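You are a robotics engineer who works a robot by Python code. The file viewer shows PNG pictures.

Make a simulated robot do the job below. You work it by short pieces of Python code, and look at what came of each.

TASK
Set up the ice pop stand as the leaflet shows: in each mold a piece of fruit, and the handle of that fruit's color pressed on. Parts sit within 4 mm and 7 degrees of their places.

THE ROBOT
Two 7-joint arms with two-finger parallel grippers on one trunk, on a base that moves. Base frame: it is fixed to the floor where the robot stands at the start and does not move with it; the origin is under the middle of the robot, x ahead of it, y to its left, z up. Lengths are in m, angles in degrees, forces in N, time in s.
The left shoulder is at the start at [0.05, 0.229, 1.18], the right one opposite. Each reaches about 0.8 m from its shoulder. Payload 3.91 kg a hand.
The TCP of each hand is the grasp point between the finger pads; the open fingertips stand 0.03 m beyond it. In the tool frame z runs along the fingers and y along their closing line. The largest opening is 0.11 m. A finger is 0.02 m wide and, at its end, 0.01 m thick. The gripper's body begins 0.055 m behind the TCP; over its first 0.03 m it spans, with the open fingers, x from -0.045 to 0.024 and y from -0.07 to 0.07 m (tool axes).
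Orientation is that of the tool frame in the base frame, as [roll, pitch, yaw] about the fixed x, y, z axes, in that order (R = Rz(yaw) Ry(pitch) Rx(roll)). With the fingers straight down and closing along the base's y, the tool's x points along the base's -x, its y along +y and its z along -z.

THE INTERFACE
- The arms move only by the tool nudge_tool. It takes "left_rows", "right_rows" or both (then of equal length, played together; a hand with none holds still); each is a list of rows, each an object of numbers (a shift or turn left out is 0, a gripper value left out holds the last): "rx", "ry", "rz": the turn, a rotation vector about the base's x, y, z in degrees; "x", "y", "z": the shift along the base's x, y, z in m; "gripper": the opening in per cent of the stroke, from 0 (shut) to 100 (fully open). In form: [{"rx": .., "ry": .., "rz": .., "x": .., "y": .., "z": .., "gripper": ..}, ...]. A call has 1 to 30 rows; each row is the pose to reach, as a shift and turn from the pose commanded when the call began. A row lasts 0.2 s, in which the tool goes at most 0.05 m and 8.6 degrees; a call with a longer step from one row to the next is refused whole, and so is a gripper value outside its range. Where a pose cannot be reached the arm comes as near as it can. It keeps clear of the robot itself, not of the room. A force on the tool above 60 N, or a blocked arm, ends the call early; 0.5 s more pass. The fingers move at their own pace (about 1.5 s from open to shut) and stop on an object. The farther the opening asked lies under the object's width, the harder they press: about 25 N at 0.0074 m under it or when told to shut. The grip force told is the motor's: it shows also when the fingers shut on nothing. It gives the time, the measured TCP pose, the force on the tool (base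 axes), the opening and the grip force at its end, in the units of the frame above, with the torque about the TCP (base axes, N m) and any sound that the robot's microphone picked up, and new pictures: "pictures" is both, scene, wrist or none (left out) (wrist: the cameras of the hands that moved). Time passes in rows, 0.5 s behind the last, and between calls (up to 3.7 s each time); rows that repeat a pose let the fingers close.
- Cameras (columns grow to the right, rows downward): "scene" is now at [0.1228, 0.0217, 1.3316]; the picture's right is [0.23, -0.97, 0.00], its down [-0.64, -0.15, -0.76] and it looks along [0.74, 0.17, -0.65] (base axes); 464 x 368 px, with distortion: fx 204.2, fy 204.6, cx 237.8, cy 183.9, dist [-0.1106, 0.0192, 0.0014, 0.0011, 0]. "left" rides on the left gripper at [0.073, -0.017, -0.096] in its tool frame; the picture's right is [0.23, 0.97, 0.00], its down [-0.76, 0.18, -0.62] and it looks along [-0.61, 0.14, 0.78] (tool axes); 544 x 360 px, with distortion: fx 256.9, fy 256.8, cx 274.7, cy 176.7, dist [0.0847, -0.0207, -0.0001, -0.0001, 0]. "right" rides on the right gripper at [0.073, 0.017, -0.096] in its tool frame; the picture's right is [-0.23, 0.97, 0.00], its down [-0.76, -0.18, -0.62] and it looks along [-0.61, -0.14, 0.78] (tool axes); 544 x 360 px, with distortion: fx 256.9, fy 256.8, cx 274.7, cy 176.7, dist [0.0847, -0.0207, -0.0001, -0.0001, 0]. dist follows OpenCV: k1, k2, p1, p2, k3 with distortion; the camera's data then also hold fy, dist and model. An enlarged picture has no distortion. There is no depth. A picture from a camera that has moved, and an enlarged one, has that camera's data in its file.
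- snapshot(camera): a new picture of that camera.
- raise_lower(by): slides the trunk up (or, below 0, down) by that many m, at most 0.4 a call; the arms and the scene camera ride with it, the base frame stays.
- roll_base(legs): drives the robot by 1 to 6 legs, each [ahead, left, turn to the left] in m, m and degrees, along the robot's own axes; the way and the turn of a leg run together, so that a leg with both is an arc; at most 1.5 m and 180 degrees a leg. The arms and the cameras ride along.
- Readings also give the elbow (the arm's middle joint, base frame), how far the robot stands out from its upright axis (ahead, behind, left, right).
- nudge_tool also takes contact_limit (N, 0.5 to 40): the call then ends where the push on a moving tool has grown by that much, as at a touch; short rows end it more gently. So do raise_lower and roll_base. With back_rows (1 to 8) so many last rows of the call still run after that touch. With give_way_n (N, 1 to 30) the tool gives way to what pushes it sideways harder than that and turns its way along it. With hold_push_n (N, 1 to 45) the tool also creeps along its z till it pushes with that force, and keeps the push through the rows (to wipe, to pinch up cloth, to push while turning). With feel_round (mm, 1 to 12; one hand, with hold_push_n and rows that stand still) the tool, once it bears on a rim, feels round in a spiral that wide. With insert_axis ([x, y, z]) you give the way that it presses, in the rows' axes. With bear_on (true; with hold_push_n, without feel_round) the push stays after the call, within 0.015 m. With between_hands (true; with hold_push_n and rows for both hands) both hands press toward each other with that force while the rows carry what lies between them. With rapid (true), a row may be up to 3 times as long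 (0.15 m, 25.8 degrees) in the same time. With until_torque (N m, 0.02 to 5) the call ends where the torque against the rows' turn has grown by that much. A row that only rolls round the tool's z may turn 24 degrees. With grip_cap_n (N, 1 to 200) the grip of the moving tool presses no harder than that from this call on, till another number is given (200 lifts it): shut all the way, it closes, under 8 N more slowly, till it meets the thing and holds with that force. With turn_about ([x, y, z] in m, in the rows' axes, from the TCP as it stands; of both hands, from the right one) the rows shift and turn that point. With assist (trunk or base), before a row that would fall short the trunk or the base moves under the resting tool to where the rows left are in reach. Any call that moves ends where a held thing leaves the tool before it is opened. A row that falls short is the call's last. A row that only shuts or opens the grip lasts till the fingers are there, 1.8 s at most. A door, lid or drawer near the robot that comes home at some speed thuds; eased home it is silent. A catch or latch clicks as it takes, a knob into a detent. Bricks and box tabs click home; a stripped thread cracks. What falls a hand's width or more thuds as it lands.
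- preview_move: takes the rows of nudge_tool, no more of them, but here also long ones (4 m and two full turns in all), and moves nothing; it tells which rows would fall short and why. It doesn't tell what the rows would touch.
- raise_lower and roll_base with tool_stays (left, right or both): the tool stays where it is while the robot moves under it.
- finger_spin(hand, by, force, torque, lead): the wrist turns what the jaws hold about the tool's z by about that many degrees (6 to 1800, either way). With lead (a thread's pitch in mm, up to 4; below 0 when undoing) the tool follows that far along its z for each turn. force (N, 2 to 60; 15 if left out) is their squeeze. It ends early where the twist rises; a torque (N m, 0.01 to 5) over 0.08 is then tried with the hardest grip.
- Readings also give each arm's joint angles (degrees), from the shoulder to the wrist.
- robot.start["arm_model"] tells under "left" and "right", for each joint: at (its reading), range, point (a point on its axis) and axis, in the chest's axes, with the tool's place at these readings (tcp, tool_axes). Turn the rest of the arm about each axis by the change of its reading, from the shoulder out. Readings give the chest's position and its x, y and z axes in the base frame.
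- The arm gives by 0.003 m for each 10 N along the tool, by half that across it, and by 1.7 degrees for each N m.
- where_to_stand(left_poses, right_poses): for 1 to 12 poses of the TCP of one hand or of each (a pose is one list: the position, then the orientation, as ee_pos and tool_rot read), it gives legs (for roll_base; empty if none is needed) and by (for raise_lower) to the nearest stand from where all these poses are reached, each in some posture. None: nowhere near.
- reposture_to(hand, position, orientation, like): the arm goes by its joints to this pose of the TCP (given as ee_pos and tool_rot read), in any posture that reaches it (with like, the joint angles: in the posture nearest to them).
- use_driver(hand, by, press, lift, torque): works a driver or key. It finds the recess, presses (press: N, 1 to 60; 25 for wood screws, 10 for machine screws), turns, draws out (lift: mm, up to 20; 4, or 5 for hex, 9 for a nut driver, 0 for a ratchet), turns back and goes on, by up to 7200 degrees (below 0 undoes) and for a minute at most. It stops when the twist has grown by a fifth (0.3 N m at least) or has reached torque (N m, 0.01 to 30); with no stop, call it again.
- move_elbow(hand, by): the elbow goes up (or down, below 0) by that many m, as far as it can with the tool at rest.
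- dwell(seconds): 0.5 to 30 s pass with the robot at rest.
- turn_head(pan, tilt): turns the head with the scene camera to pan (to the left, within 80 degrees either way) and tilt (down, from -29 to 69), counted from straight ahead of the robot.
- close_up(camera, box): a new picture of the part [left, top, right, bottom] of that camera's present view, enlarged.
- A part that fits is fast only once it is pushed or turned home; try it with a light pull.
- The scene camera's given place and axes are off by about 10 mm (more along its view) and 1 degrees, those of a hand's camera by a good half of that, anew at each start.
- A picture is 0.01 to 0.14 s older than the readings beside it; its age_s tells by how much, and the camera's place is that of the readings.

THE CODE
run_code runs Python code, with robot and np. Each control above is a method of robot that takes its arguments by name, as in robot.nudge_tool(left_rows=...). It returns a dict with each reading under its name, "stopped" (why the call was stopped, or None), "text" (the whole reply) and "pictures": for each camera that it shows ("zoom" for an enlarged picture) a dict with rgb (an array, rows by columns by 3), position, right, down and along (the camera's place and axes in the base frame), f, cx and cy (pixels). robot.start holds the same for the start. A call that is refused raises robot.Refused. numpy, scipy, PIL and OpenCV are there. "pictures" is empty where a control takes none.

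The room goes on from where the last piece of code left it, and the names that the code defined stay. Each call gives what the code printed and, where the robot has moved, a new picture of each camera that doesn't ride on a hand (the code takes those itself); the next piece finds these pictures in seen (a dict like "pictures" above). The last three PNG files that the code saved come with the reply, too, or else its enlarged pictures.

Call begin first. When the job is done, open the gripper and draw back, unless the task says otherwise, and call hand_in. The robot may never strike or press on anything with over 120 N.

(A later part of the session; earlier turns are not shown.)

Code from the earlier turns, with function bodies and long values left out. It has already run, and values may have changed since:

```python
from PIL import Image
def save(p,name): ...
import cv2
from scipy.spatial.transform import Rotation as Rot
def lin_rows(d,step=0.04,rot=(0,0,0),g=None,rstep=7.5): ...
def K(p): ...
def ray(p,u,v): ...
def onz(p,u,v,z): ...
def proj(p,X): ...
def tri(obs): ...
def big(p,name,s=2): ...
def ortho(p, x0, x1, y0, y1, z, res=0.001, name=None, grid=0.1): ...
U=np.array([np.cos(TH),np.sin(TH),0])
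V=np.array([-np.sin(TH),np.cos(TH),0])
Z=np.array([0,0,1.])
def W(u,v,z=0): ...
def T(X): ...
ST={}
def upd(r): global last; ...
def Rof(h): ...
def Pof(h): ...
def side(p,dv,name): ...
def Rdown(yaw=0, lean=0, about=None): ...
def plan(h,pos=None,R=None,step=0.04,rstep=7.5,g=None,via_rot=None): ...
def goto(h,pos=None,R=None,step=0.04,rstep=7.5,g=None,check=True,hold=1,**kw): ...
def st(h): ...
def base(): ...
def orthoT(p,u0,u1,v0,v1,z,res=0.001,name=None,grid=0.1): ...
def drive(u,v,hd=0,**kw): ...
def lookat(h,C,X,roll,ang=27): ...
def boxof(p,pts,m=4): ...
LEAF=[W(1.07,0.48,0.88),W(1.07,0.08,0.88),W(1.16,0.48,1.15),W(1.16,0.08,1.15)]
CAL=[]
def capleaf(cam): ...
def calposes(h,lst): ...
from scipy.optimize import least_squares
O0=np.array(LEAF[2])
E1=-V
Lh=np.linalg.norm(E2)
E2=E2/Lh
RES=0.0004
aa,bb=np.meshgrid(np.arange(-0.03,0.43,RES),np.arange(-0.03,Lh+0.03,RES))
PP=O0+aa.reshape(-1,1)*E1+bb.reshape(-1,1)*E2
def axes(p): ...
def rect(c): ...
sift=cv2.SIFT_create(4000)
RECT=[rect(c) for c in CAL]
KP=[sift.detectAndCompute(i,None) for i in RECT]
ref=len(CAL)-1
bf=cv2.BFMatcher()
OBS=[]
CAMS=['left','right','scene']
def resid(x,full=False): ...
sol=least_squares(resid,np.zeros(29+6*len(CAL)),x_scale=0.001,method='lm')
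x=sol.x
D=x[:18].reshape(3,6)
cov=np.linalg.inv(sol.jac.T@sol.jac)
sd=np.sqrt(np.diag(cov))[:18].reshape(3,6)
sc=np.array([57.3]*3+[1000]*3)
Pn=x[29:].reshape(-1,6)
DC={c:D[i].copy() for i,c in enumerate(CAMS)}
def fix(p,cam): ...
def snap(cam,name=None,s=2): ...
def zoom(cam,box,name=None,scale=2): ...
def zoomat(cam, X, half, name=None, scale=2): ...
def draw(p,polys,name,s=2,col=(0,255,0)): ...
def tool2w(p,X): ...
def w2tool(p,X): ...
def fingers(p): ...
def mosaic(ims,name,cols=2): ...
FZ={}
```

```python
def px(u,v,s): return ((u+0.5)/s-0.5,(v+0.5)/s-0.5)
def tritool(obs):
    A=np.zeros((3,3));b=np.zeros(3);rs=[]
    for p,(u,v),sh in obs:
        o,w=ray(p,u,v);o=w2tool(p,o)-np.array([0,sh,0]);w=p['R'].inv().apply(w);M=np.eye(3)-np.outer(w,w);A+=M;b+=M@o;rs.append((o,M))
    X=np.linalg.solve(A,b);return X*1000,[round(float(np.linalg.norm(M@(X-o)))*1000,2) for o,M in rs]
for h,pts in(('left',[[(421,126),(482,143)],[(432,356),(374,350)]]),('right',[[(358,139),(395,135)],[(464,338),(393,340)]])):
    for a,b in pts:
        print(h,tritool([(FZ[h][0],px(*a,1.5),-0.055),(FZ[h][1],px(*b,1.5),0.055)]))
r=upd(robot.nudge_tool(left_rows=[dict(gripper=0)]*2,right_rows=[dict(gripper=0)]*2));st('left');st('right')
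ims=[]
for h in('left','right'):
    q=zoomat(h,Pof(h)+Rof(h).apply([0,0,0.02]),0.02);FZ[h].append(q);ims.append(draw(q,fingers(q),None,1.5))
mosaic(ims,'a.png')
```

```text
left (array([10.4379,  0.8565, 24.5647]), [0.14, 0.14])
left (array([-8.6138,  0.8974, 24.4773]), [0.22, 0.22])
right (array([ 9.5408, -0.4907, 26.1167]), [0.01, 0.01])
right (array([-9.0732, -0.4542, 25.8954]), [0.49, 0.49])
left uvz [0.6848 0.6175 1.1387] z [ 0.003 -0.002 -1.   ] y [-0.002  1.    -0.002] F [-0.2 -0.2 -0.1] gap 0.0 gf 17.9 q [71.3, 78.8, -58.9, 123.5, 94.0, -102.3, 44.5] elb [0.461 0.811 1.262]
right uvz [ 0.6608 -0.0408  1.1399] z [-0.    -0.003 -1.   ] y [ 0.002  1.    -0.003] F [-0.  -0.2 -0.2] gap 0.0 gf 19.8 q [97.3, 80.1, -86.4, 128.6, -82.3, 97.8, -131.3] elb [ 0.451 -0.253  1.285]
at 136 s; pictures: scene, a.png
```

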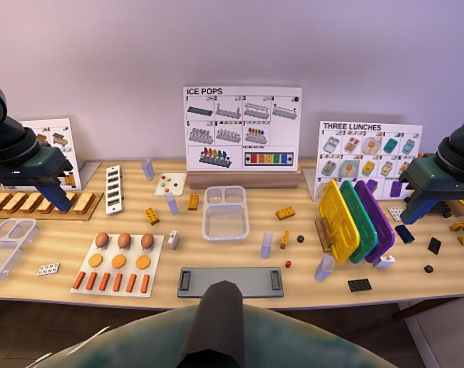

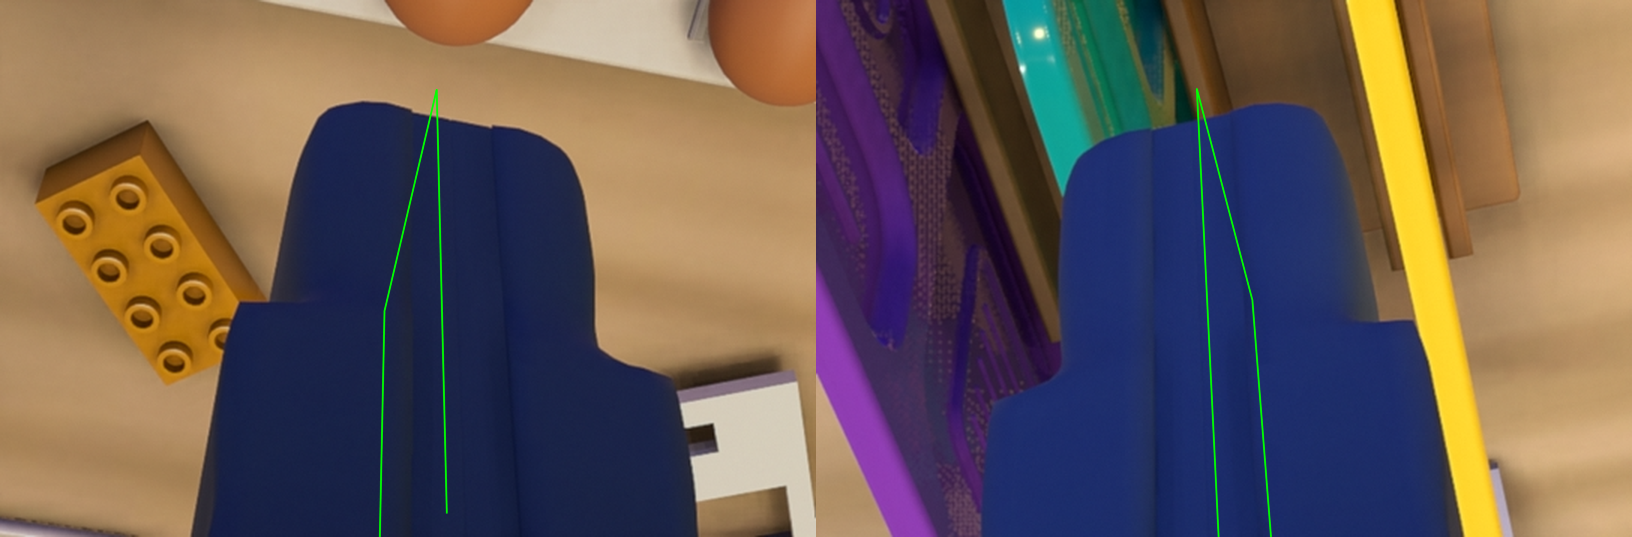

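```python
for h,off in(('left',[0.9,0.87,-0.75]),('right',[0.23,-0.47,0.7])):
    q=FZ[h][0];A=axes(q['raw']);DC[h][3:]-=A.T@q['R'].apply(np.array(off)/1000)
TIP=0.026
def fingers(p):
    out=[]
    for s in(-1,1):
        y=s*p['gap']/2
        out.append(tool2w(p,[[.01,y,-.02],[.01,y,TIP],[-.01,y,TIP],[-.01,y,-.02]]))
    return out
print(DC)
r=upd(robot.nudge_tool(left_rows=[dict(gripper=100)]*2,right_rows=[dict(gripper=100)]*2))
upd(robot.turn_head(pan=0,tilt=42))
upd(robot.raise_lower(by=-0.06))
goto('left',W(0.66,0.44,0.95),Rdown(0),hold=2);st('left');base()
A1=snap('left','a.png')
A1s=zoomat('left',W(0.665,0.445,0.83),0.045,'b.png')
A1p=zoomat('left',W(0.79,0.495,0.85),0.05,'c.png')
```

```text
{'left': array([ 0.    ,  0.0019,  0.0177, -0.0001,  0.0006,  0.0039]), 'right': array([ 0.0038,  0.008 ,  0.0122, -0.0044, -0.0061, -0.0102]), 'scene': array([-0.0061, -0.0083, -0.0136,  0.0058,  0.0042,  0.0098])}
left uvz [0.6598 0.4389 0.9514] z [ 0.003 -0.002 -1.   ] y [-0.002  1.    -0.002] F [-1.2 -0.7 -0.7] gap 0.11 gf 0.1 q [59.4, 48.1, -73.1, 130.0, 70.2, -97.5, 77.9] elb [0.579 0.73  1.108]
base uv [0.3306 0.2799] hd -0.3 chest z 1.2148 out [0.38, 0.295, 0.512, 0.594]
at 142 s; pictures: scene, a.png, b.png, c.png
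```

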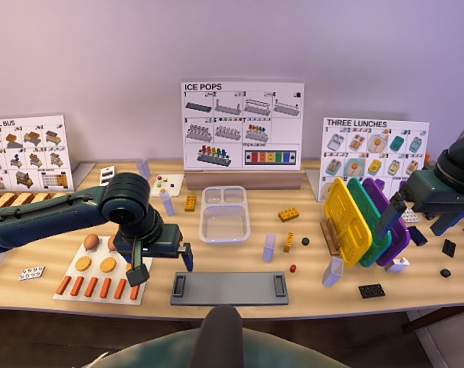

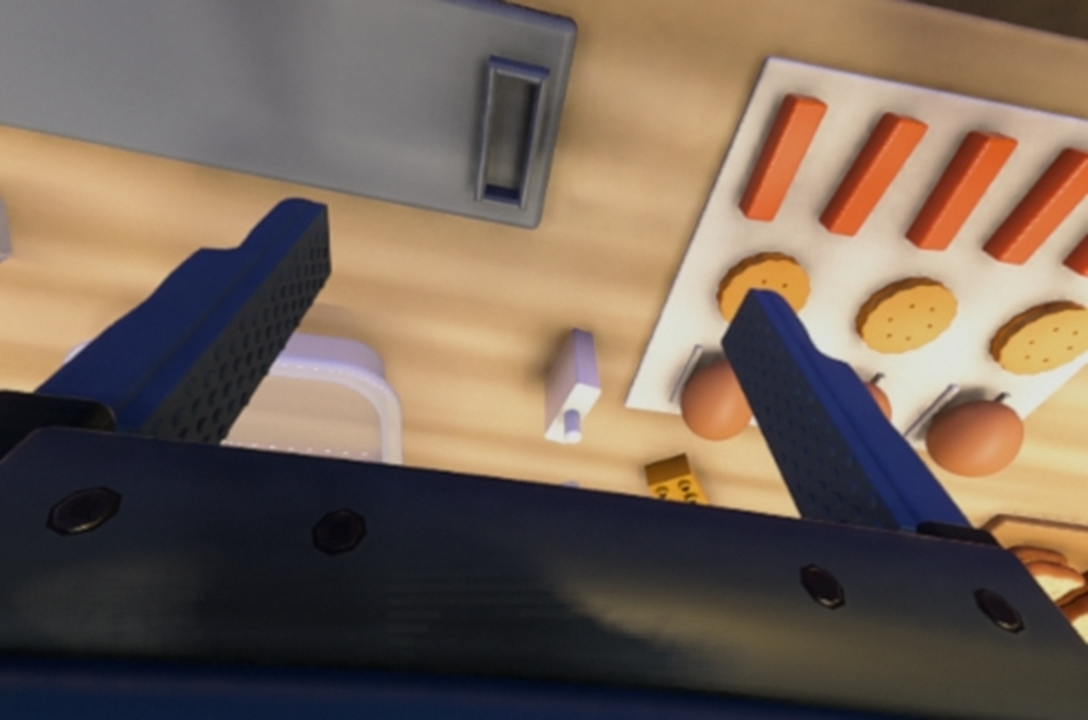

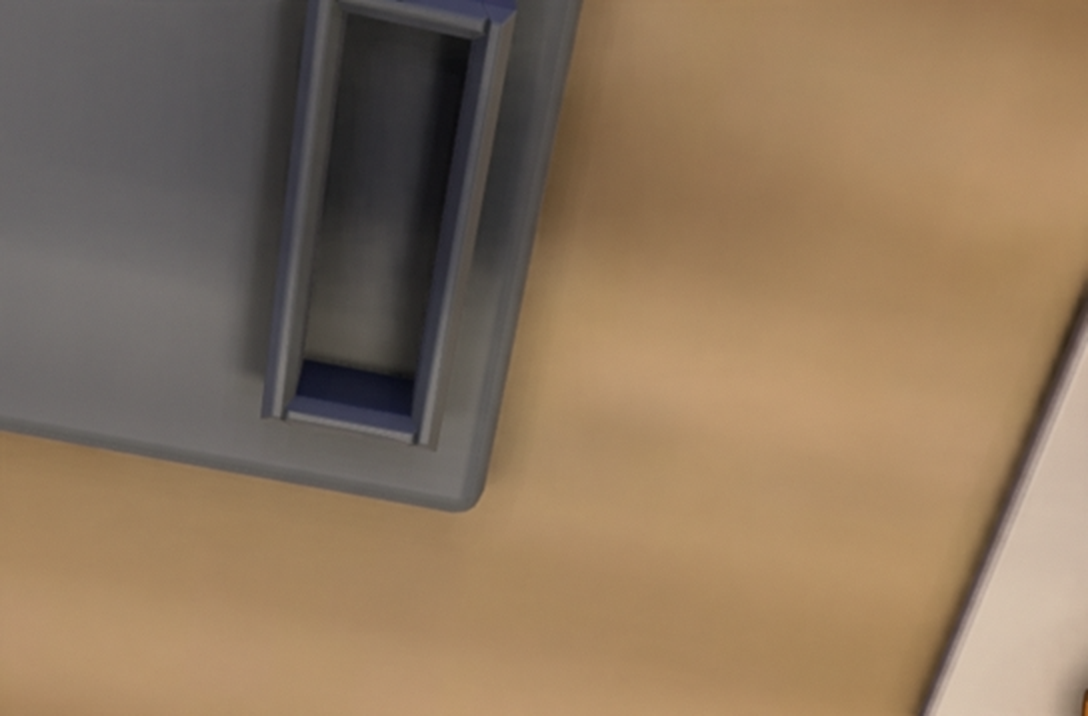

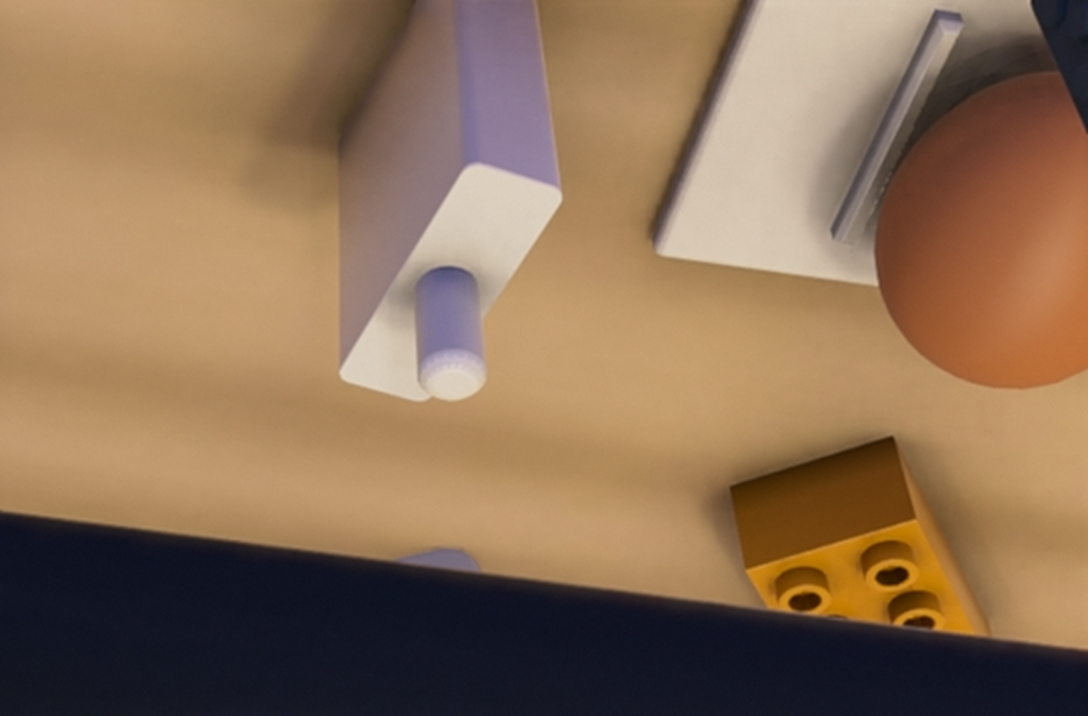

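```python
A1s=zoomat('left',W(0.655,0.44,0.84),0.05)
A1p=zoomat('left',W(0.775,0.485,0.86),0.05)
goto('left',W(0.76,0.49,0.97),Rdown(-20),hold=2);st('left')
A2p=zoomat('left',W(0.775,0.485,0.86),0.05)
goto('left',W(0.70,0.48,0.97),Rdown(-85),hold=2);st('left')
A3s=zoomat('left',W(0.655,0.44,0.84),0.05)
A3p=zoomat('left',W(0.775,0.485,0.86),0.05)
mosaic([draw(q,[],None,1.5) for q in(A1s,A3s)],'a.png')
mosaic([draw(q,[],None,1.5) for q in(A1p,A2p,A3p)],'b.png')
```

```text
err [-0.0028 -0.002  -0.0021]
left uvz [0.7572 0.488  0.9679] z [-0.005  0.002 -1.   ] y [0.344 0.939 0.   ] F [ 0.4  0.3 -0.1] gap 0.11 gf 0.1 q [65.6, 49.4, -70.4, 110.7, 75.7, -96.3, 38.1] elb [0.585 0.732 1.13 ]
err [ 0.0044  0.003  -0.002 ]
left uvz [0.7044 0.483  0.968 ] z [ 0.007  0.004 -1.   ] y [0.996 0.084 0.007] F [ 0.4 -0.2 -0.7] gap 0.11 gf 0.1 q [66.5, 54.6, -74.5, 123.0, 76.2, -94.0, -18.9] elb [0.565 0.75  1.144]
at 146 s; pictures: scene, a.png, b.png
```

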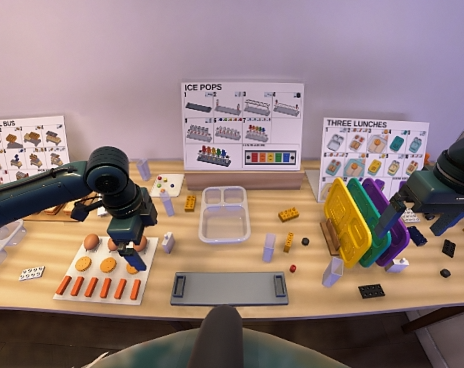

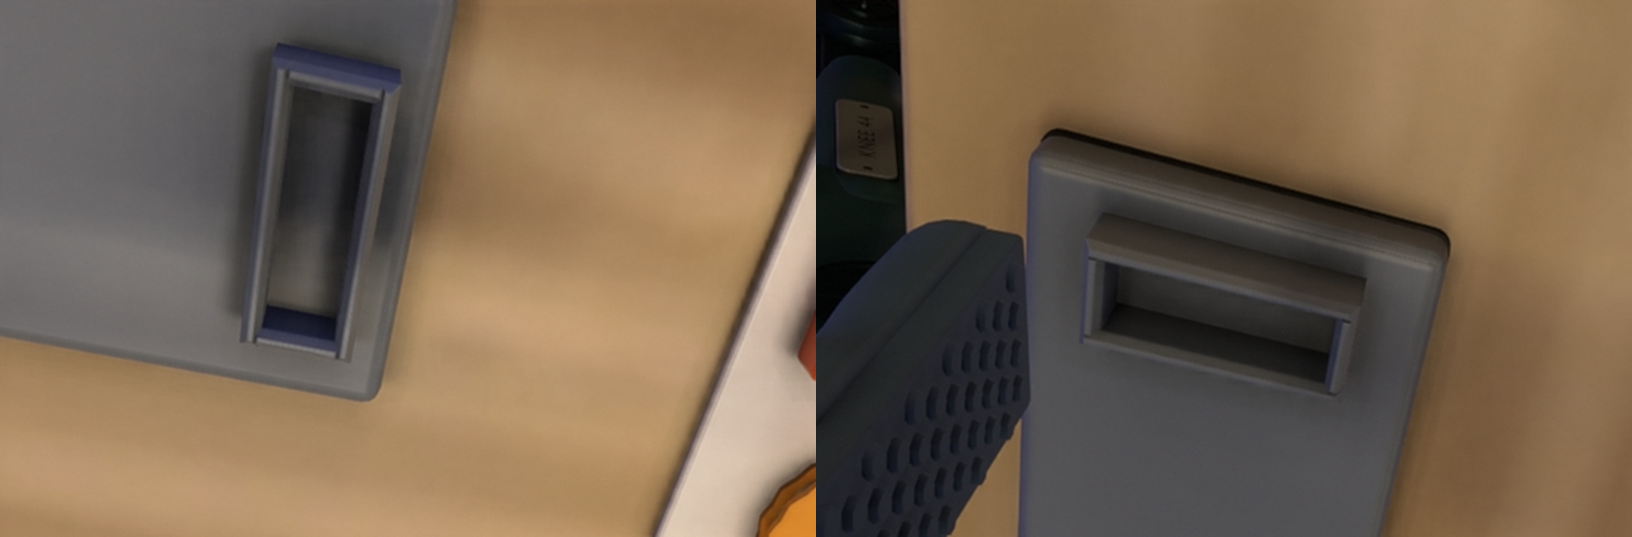

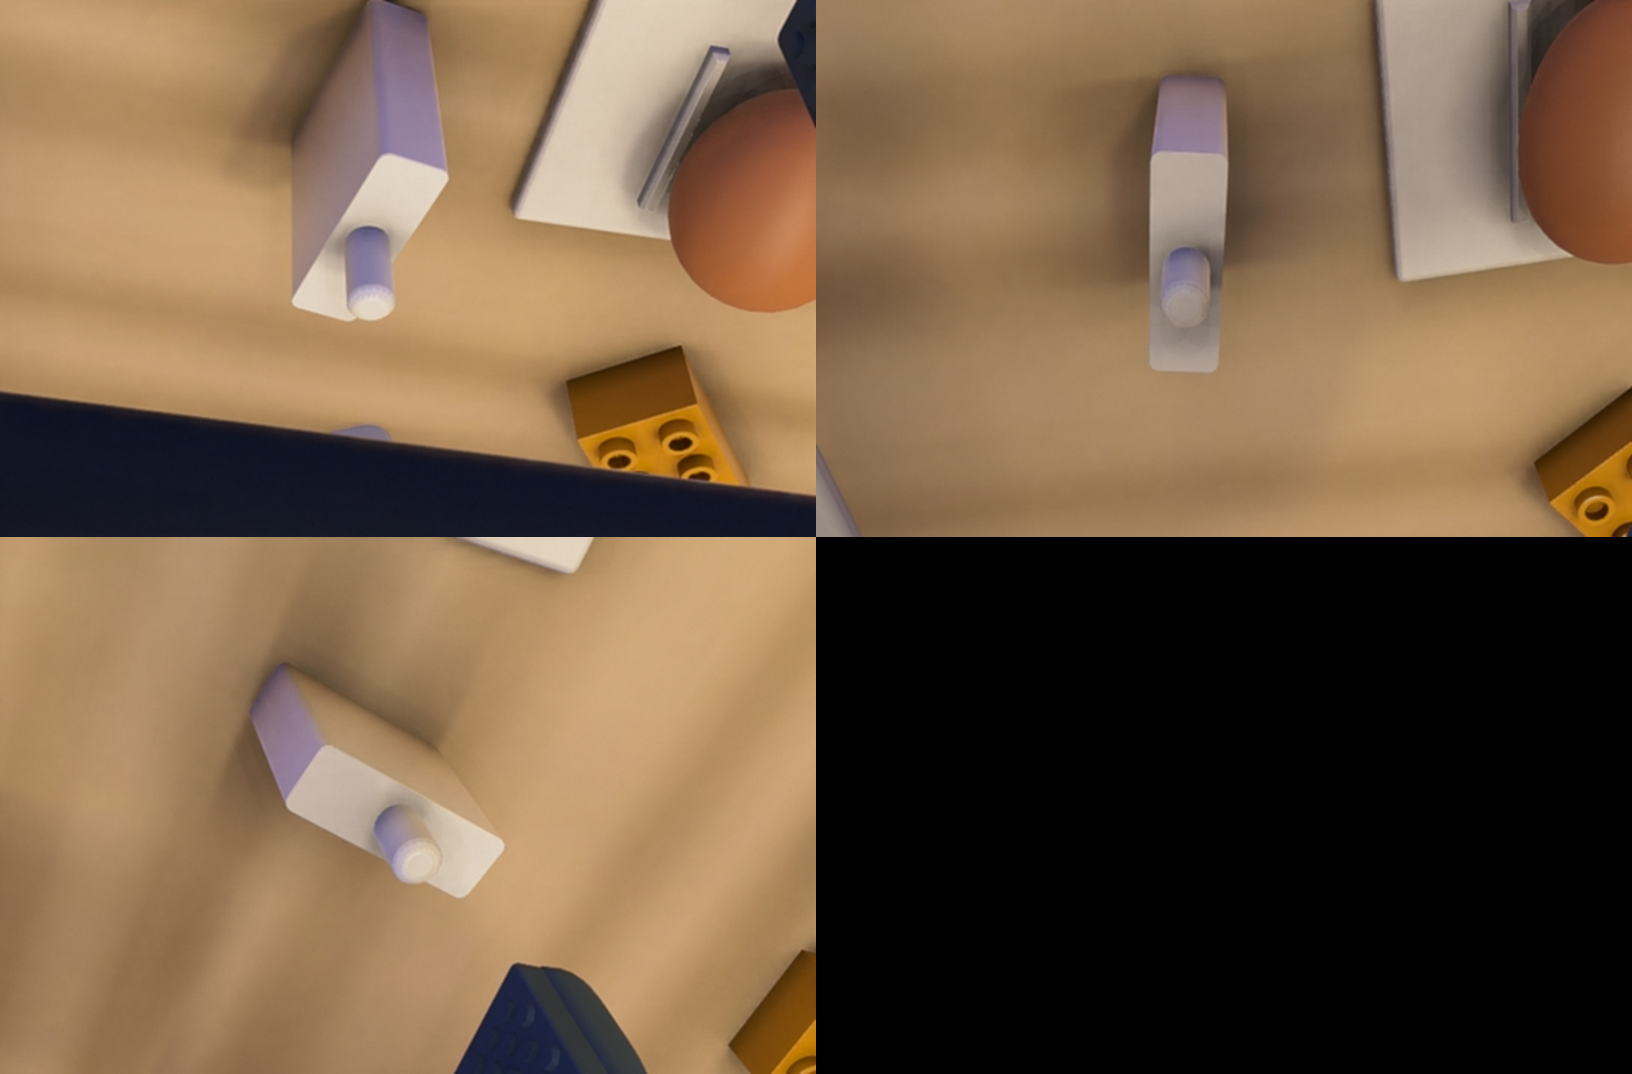

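```python
def tr(*obs,s=1.5):
    X,e=tri([(p,)+px(u%(p['rgb'].shape[1]*s) ,v%int(p['rgb'].shape[0]*s),s) for p,u,v in obs]);print(T(X),e);return X
print(A1p['rgb'].shape)
print('pin top');tr((A1p,371,304),(A2p,1185,305),(A3p,416,862))
print('post top corners')
c1=tr((A1p,384,151),(A2p,1152,152),(A3p,285,805));c2=tr((A1p,450,173),(A2p,1227,153),(A3p,325,742));c3=tr((A1p,290,304),(A2p,1149,371),(A3p,461,900));c4=tr((A2p,1218,373),(A3p,507,843))
print(np.linalg.norm(c1-c2),np.linalg.norm(c1-c3),np.linalg.norm(c3-c4),np.linalg.norm(c2-c4))
print('post bottom');tr((A2p,1225,77),(A3p,283,660));tr((A2p,1162,75),(A3p,250,712))
print('socket outer top');s1=tr((A1s,241,342),(A3s,1337,395));s2=tr((A1s,350,361),(A3s,1360,314));s3=tr((A1s,274,66),(A3s,1082,342));s4=tr((A1s,398,90),(A3s,1088,246))
print('sheet corner');tr((A1p,514,216),(A2p,1399,280),(A3p,573,574))
r=robot.snapshot(camera='left');print(r.keys());print(r['text'])
r=upd(robot.dwell(seconds=1));st('left')
```

```text
(358, 544, 3)
pin top
[0.7776 0.4773 0.8662] [0.1, 0.6, 0.6]
post top corners
[0.7553 0.4747 0.8497] [0.3, 0.5, 0.3]
[0.7574 0.488  0.8499] [0.2, 0.4, 0.5]
[0.798  0.4664 0.8504] [0.3, 0.9, 0.7]
[0.8014 0.4797 0.8488] [0.7, 0.7]
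0.01350826138652662 0.04351626742176147 0.0138315918559463 0.044755654147317095
post bottom
[0.7583 0.4876 0.7993] [0.2, 0.2]
[0.7567 0.474  0.7963] [0.3, 0.3]
socket outer top
[0.6807 0.4117 0.8272] [0.9, 0.9]
[0.6806 0.4332 0.829 ] [0.6, 0.6]
[0.6296 0.4109 0.8296] [0.5, 0.5]
[0.629  0.4324 0.8301] [0.0, 0.0]
sheet corner
[0.8074 0.5221 0.8044] [0.1, 0.4, 0.4]
dict_keys(['stopped', 'text', 'taken', 'pictures'])
taken
left uvz [0.7044 0.4832 0.968 ] z [ 0.007  0.004 -1.   ] y [0.996 0.085 0.007] F [ 0.1 -1.4  0.4] gap 0.11 gf 0.1 q [66.5, 54.6, -74.5, 123.0, 76.2, -94.0, -18.7] elb [0.565 0.75  1.144]
at 147 s; pictures: scene
```

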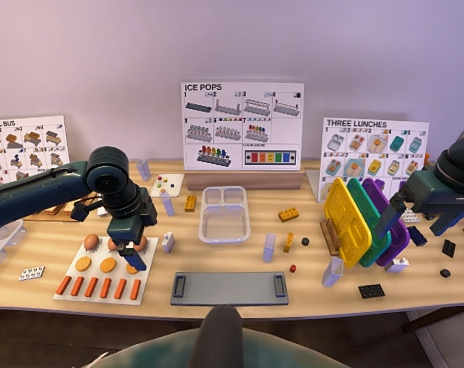

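```python
ZT=0.80
def fine(h,pos,R,n=3,tol=0.0007,rtol=0.25,verbose=True):
    for i in range(n):
        e=np.array(pos)-Pof(h);er=(R*Rof(h).inv()).as_rotvec(degrees=True)
        if verbose: print(' fine',(T(e)*1000).round(1),T(er).round(2))
        if np.linalg.norm(e)<tol and np.linalg.norm(er)<rtol: return
        rows=lin_rows(e,0.02,er);upd(robot.nudge_tool(**{h+'_rows':rows+[rows[-1]]}))
    if verbose: print(' fine end',(T(np.array(pos)-Pof(h))*1000).round(1),T((R*Rof(h).inv()).as_rotvec(degrees=True)).round(2))
def move(h,pos,R=None,**kw):
    if R is None: R=Rof(h)
    v=kw.pop('verbose',False)
    goto(h,pos,R,**kw);fine(h,pos,R,verbose=v)
def rectpts(c,ang,L,Wd,z=None):
    # c in world; ang: long axis from +u (deg)
    a=np.radians(ang);e1=np.cos(a)*U+np.sin(a)*V;e2=np.cross(Z,e1);c=np.array(c,float)
    if z is not None: c[2]=z
    return np.array([c+e1*L/2*i+e2*Wd/2*j for i,j in((1,1),(1,-1),(-1,-1),(-1,1),(1,1))])
def circ(c,r,ax=None):
    t=np.linspace(0,2*np.pi,41)
    e1,e2=(U,V) if ax is None else ax
    return np.array(c)+r*(np.cos(t)[:,None]*e1+np.sin(t)[:,None]*e2)
P1=W(0.778,0.4772,0.85)
move('left',W(0.778,0.4772,0.92),Rdown(-10.85),verbose=True);st('left')
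q=zoomat('left',P1,0.04);draw(q,[rectpts(P1,-10.85,0.044,0.0136),rectpts(P1,-10.85,0.044,0.0136,0.80),circ(P1+Z*0.016,0.004)],'a.png')
goto('right',W(0.66,0.13,1.05),Rdown(0));move('right',W(0.68,0.15,0.95),Rdown(0),verbose=True);st('right')
B1=zoomat('right',W(0.655,0.16,0.829),0.045)
move('right',W(0.655,0.14,0.96),Rdown(80));st('right')
B2=zoomat('right',W(0.655,0.16,0.829),0.045)
mosaic([draw(q,[],None,1.5) for q in(B1,B2)],'b.png')
```

```text
fine [-0.4  0.5 -1.2] [ 0.63  0.08 -0.25]
 fine [ 1.4 -1.3 -0.9] [0.02 0.1  0.35]
 fine [0.5 1.7 0.5] [-0.29  0.06  0.05]
 fine end [ 0.1 -1.6  1.4] [ 0.23  0.16 -0.05]
left uvz [0.7779 0.4788 0.9186] z [ 0.003 -0.004 -1.   ] y [ 0.187  0.982 -0.003] F [-0.3 -0.7  0.2] gap 0.11 gf 0.1 q [61.0, 45.1, -71.7, 103.2, 69.9, -91.4, 44.1] elb [0.589 0.714 1.108]
err [-0.0043  0.0012  0.0002]
err [0.0041 0.0005 0.0016]
 fine [-4.1 -0.5 -1.6] [ 0.   0.  -0.3]
 fine [ 1.9  0.1 -1.3] [-0.   0.1 -0.3]
 fine [-1.5  0.9  2. ] [-0.1  0.   0.3]
 fine end [0.3 1.  0.2] [-0.1  0.1  0.3]
right uvz [0.6797 0.149  0.9498] z [ 0.002  0.002 -1.   ] y [0.005 1.    0.002] F [ 0.6  0.4 -0.4] gap 0.11 gf 0.1 q [86.3, 41.6, -101.1, 123.7, -99.9, 80.3, -96.9] elb [ 0.628 -0.141  1.195]
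right uvz [0.6546 0.1406 0.9588] z [-0.002 -0.003 -1.   ] y [-0.985  0.174  0.002] F [-0.6  0.1 -0.3] gap 0.11 gf 0.1 q [109.8, 36.8, -125.3, 129.6, -91.8, 62.4, -172.1] elb [ 0.624 -0.124  1.292]
at 160 s; pictures: scene, a.png, b.png
```

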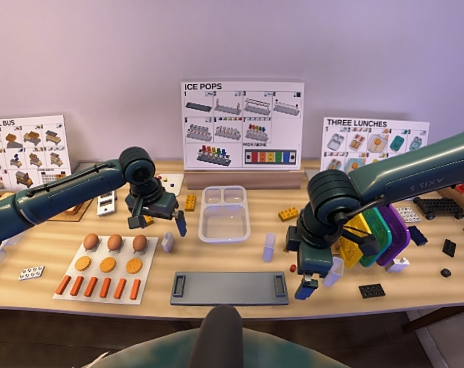

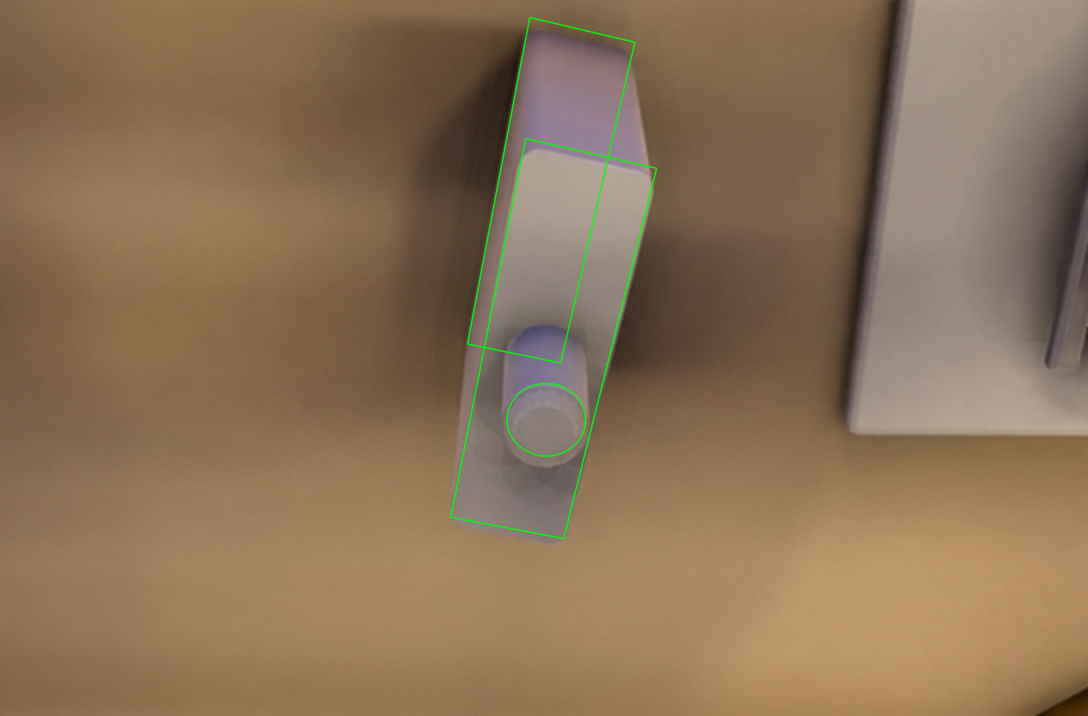

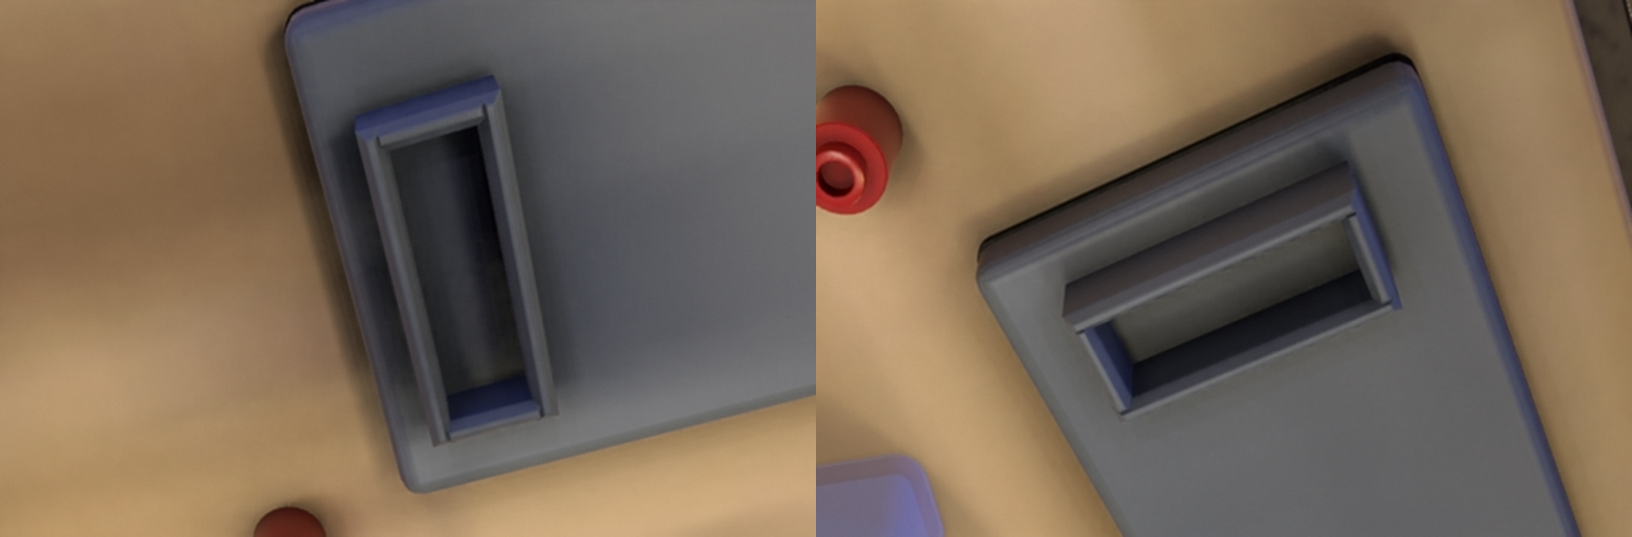

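```python
t1=tr((B1,356,135),(B2,1358,196));t2=tr((B1,501,96),(B2,1401,309));t3=tr((B1,434,446),(B2,1064,317));t4=tr((B1,559,415),(B2,1123,418))
SL=(s1+s2+s3+s4)/4;SR=(t1+t2+t3+t4)/4;print(T(SL),T(SR),np.linalg.norm(SL-SR),np.degrees(np.arctan2(*T(SL-SR)[:2])))
goto('right',W(0.64,0.08,1.08),Rdown(20))
def track(q0,q1,X,half=0.012):
    a=orthoT(q0,T(X)[0]-half,T(X)[0]+half,T(X)[1]-half,T(X)[1]+half,X[2],0.0001,None,0)
    b=orthoT(q1,T(X)[0]-half-.005,T(X)[0]+half+.005,T(X)[1]-half-.005,T(X)[1]+half+.005,X[2],0.0001,None,0)
    m=cv2.matchTemplate(cv2.cvtColor(b,7),cv2.cvtColor(a,7),cv2.TM_CCOEFF_NORMED);_,mx,_,l=cv2.minMaxLoc(m)
    return np.array([-(l[1]-50)*0.1,-(l[0]-50)*0.1]),mx
q0=zoomat('left',P1,0.04);p0=Pof('left');cum=np.zeros(3)
for d in[(1,0),(1,0),(0,1),(0,1),(-1,0),(-1,0),(-2,0),(0,-2),(0,-2),(2,2),(0,0)]:
    dd=W(d[0],d[1])/1000;cum+=dd
    upd(robot.nudge_tool(left_rows=lin_rows(dd)*2));q1=zoomat('left',P1,0.04)
    sh,mx=track(q0,q1,P1+Z*0.0,0.024)
    rd=T(Pof('left')-p0)*1000
    print('cmd',T(cum)[:2]*1000,'read',rd.round(1),'true',(rd[:2]-sh).round(1),round(mx,2))
```

```text
[0.6321 0.1558 0.8327] [1.3, 1.3]
[0.6323 0.1782 0.8304] [1.6, 1.6]
[0.6843 0.1569 0.83  ] [1.2, 1.2]
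[0.6842 0.1793 0.8286] [1.7, 1.7]
[0.655 0.422 0.829] [0.6582 0.1676 0.8304] 0.2545117243191737 -0.7239260880800183
err [0.0001 0.0026 0.0025]
cmd [ 1. -0.] read [ 1.  -1.3 -0.9] true [ 0.7 -1.9] 0.99
cmd [ 2. -0.] read [ 2.5 -0.   0.4] true [3.  0.9] 0.99
cmd [2. 1.] read [3.8 0.  1.1] true [ 4.2 -1. ] 0.97
cmd [2. 2.] read [3.7 0.  1.4] true [ 4.2 -0.6] 0.97
cmd [1. 2.] read [2.6 1.4 0.6] true [4.1 1.2] 0.98
cmd [0. 2.] read [3.1 0.7 1.4] true [1.3 0.7] 0.99
cmd [-2.  2.] read [-0.7  0.5  0.5] true [0.3 0.4] 0.99
cmd [-2.  0.] read [ 0.7 -1.4  2.1] true [ 0.8 -1.6] 1.0
cmd [-2. -2.] read [-0.8 -3.2  0. ] true [ 0.2 -2.5] 0.99
cmd [-0.  0.] read [ 1.9 -0.4  0.1] true [ 2.  -1.2] 1.0
cmd [-0.  0.] read [ 1.9 -0.4  0.2] true [ 2.1 -1.2] 1.0
at 168 s; pictures: scene, 382_zoom.png, 385_zoom.png, 388_zoom.png
```

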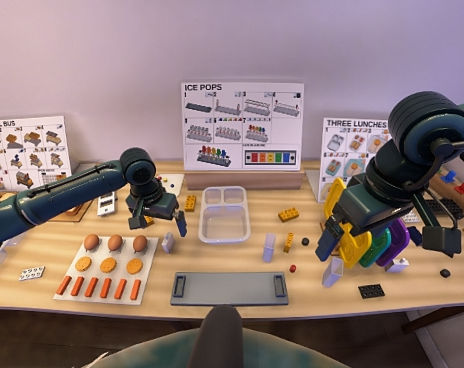

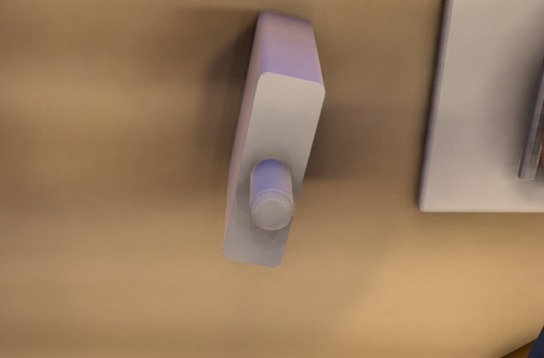

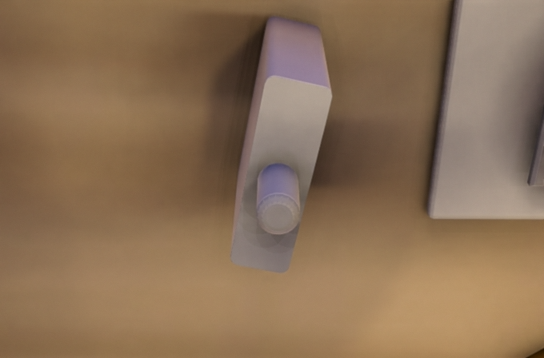

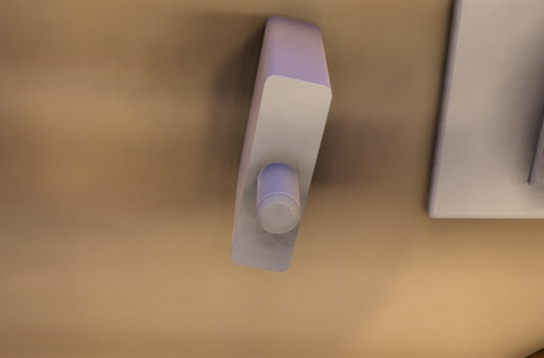

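```python
def grip(h,g,n=2,**kw):
    r=upd(robot.nudge_tool(**{h+'_rows':[dict(gripper=g)]*n},**kw))
    if r['stopped']: print('STOPPED',r['stopped'])
    print('gap',ST[h+'_finger_gap'],'gf',ST[h+'_grasp_force'],'F',T(ST[h+'_ft_force']).round(1));return r
def fine(h,pos,R,n=2,tol=0.0013,rtol=0.45,verbose=True):
    for i in range(n):
        e=np.array(pos)-Pof(h);er=(R*Rof(h).inv()).as_rotvec(degrees=True)
        if verbose: print(' fine',(T(e)*1000).round(1),T(er).round(2))
        if np.linalg.norm(e)<tol and np.linalg.norm(er)<rtol: return
        rows=lin_rows(e*0.8,0.02,er*0.9);upd(robot.nudge_tool(**{h+'_rows':rows+[rows[-1]]}))
    if verbose: print(' fine end',(T(np.array(pos)-Pof(h))*1000).round(1),T((R*Rof(h).inv()).as_rotvec(degrees=True)).round(2))
def sounds(r):
    return [l for l in r['text'].split('\n') if 'sound' in l or 'click' in l or 'heard' in l or 'thud' in l]
grip('left',32)
P1=W(0.7783,0.4770,0.85)
goto('left',P1+Z*0.004,Rdown(-10.85),step=0.015,contact_limit=6);fine('left',P1+Z*0.004,Rdown(-10.85));st('left')
q=zoomat('left',P1-Z*0.01,0.04);draw(q,[rectpts(P1,-10.85,0.044,0.0136),rectpts(P1,-10.85,0.044,0.0136,0.80)]+fingers(q),'a.png')
```

```text
gap 0.0348 gf 0.1 F [-0.  -0.2 -0.2]
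 fine [-0.1  1.7 -0.5] [-0.31 -0.04  0.05]
 fine [ 1.1  0.9 -0.7] [-0.2   0.04 -0.15]
 fine end [ 0.7 -0.6  0.1] [ 0.31  0.04 -0.15]
left uvz [0.7776 0.4776 0.8539] z [ 0.001 -0.005 -1.   ] y [ 0.186  0.983 -0.005] F [ 0.9  0.1 -0.1] gap 0.0348 gf 0.0 q [55.6, 42.9, -75.2, 97.4, 64.4, -83.7, 42.1] elb [0.585 0.703 1.085]
at 174 s; pictures: scene, a.png
```

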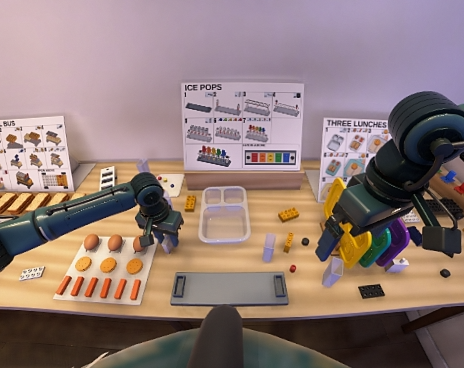

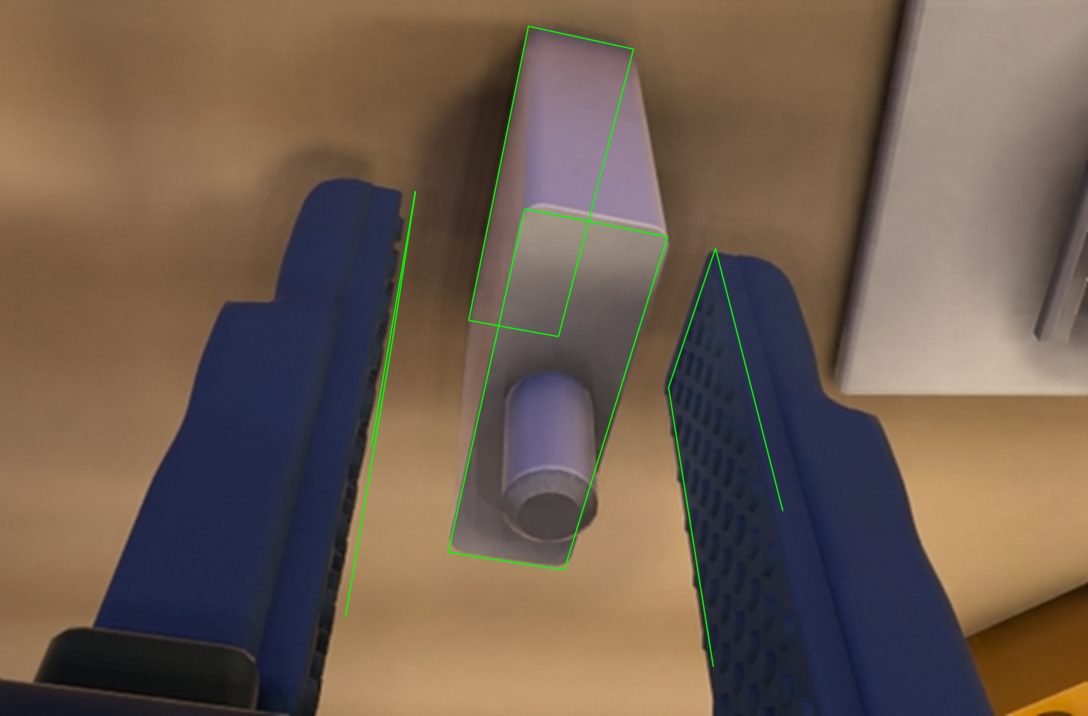

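```python
grip('left',0,3)
goto('left',Pof('left')+Z*0.06,step=0.02);st('left')
BA=0.72  # stand's short axis direction from +u, deg
move('left',np.array([SL[0],SL[1],0.897]),Rdown(BA));st('left')
H1=zoomat('left',SL+Z*0.03,0.045)
def postmodel(p,dx=0,dy=0,ztop=0.004,rotx=0):
    out=[]
    for z in(ztop,ztop+0.05):
        out.append(tool2w(p,[[dx+.022*i,dy+.0068*j,z] for i,j in((1,1),(1,-1),(-1,-1),(-1,1),(1,1))]))
    return out
draw(H1,postmodel(H1)+[(rectpts(SL,BA,0.0514,0.0215),(255,0,0))],'a.png')
q=zoomat('scene',SL+Z*0.03,0.05);q['tcp']=Pof('left');q['R']=Rof('left');draw(q,postmodel(q)+[(rectpts(SL,BA,0.0514,0.0215),(255,0,0))],'b.png')
```

```text
gap 0.0133 gf 25.3 F [ 0.1  0.6 -0.1]
left uvz [0.7782 0.4793 0.9131] z [ 0.001 -0.005 -1.   ] y [ 0.186  0.983 -0.005] F [ 0.7 -0.4  0.2] gap 0.0133 gf 24.6 q [60.1, 45.0, -71.6, 102.8, 69.2, -90.9, 43.8] elb [0.59  0.716 1.106]
left uvz [0.6559 0.4215 0.8954] z [-0.004  0.007 -1.   ] y [-0.017  1.     0.007] F [0.3 0.7 0.3] gap 0.0133 gf 25.3 q [51.9, 43.6, -76.1, 125.1, 60.4, -94.7, 78.4] elb [0.574 0.706 1.074]
at 178 s; pictures: scene, a.png, b.png
```

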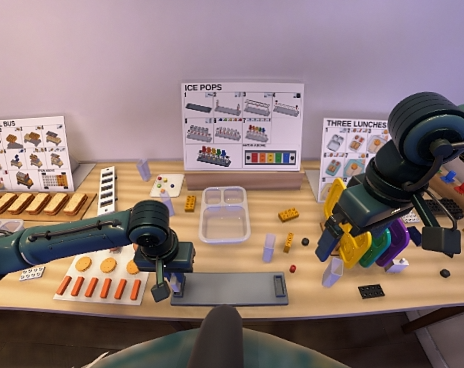

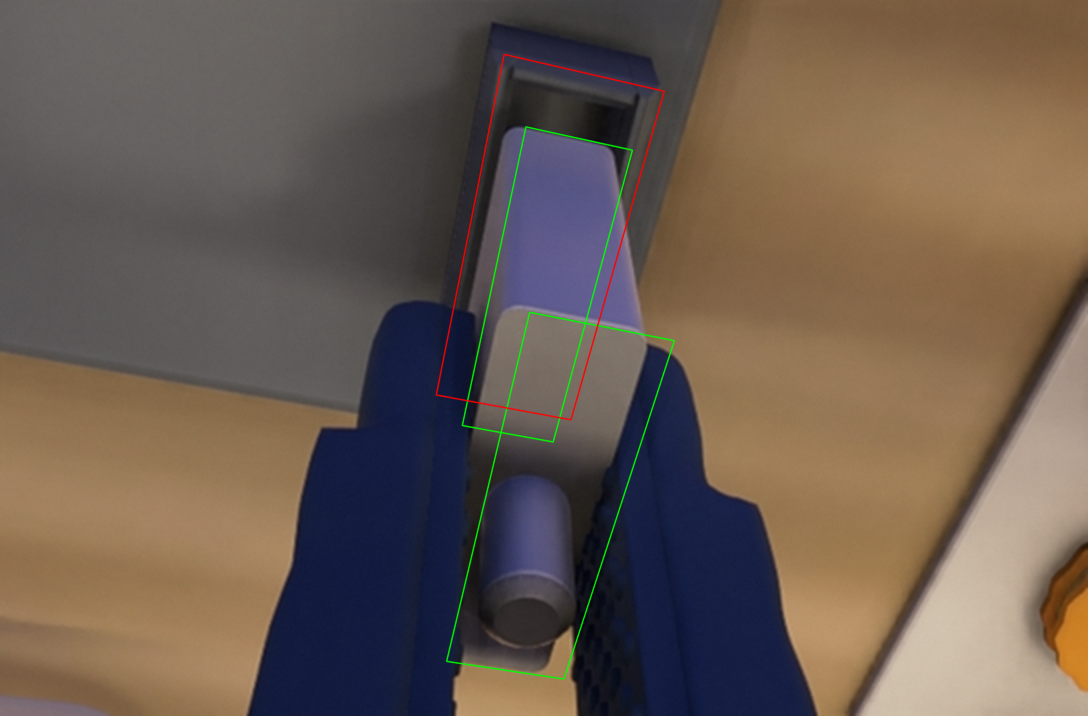

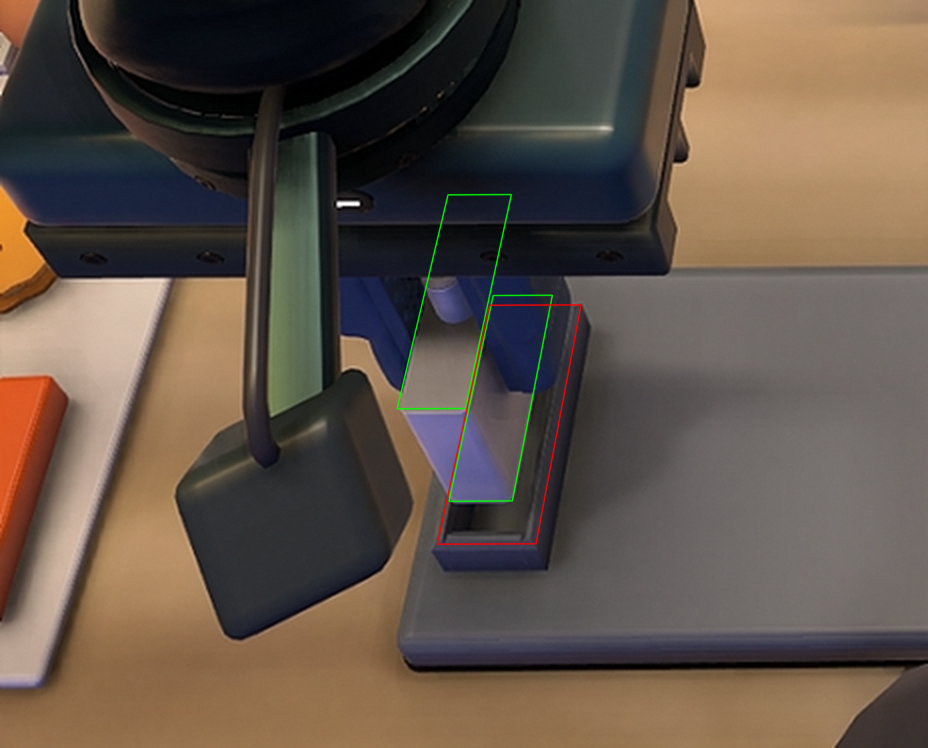

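```python
def pz(p,u,v,z,s=2):
    return onz(p,*px(u,v,s),z)
zb=Pof('left')[2]-0.054
a,b=pz(H1,505,123,zb),pz(H1,614,147,zb);c,d=pz(H1,489,53,0.8295),pz(H1,661,90,0.8295)
print(T(a),T(b),T((a+b)/2)+[0.022,0,0],T((c+d)/2)+[0.0257,0,0],T(d-c))
dl=((c+d)/2+U*0.0257)-((a+b)/2+U*0.022);dl[2]=0
tgt=Pof('left')+dl;tgt[2]=0.8295+0.054+0.003
goto('left',tgt,Rdown(BA),step=0.01);st('left')
H1=zoomat('left',SL+Z*0.01-U*0.015,0.022);draw(H1,postmodel(H1,dy=-0.0026)+[(rectpts(SL,BA,0.0514,0.0215),(255,0,0))],'a.png')
q=zoomat('scene',SL+Z*0.01,0.03,'b.png')
```

```text
[0.634  0.4122 0.8414] [0.6338 0.426  0.8414] [0.6559 0.4191 0.8414] [0.655  0.4205 0.8295] [-0.0006  0.0229  0.    ]
left uvz [0.6553 0.4222 0.8862] z [ 0.003  0.    -1.   ] y [-0.01  1.    0.  ] F [ 0.3  0.7 -0.9] gap 0.0133 gf 25.1 q [50.7, 44.4, -76.8, 124.9, 58.7, -92.8, 77.4] elb [0.572 0.712 1.073]
at 179 s; pictures: scene, a.png, b.png
```

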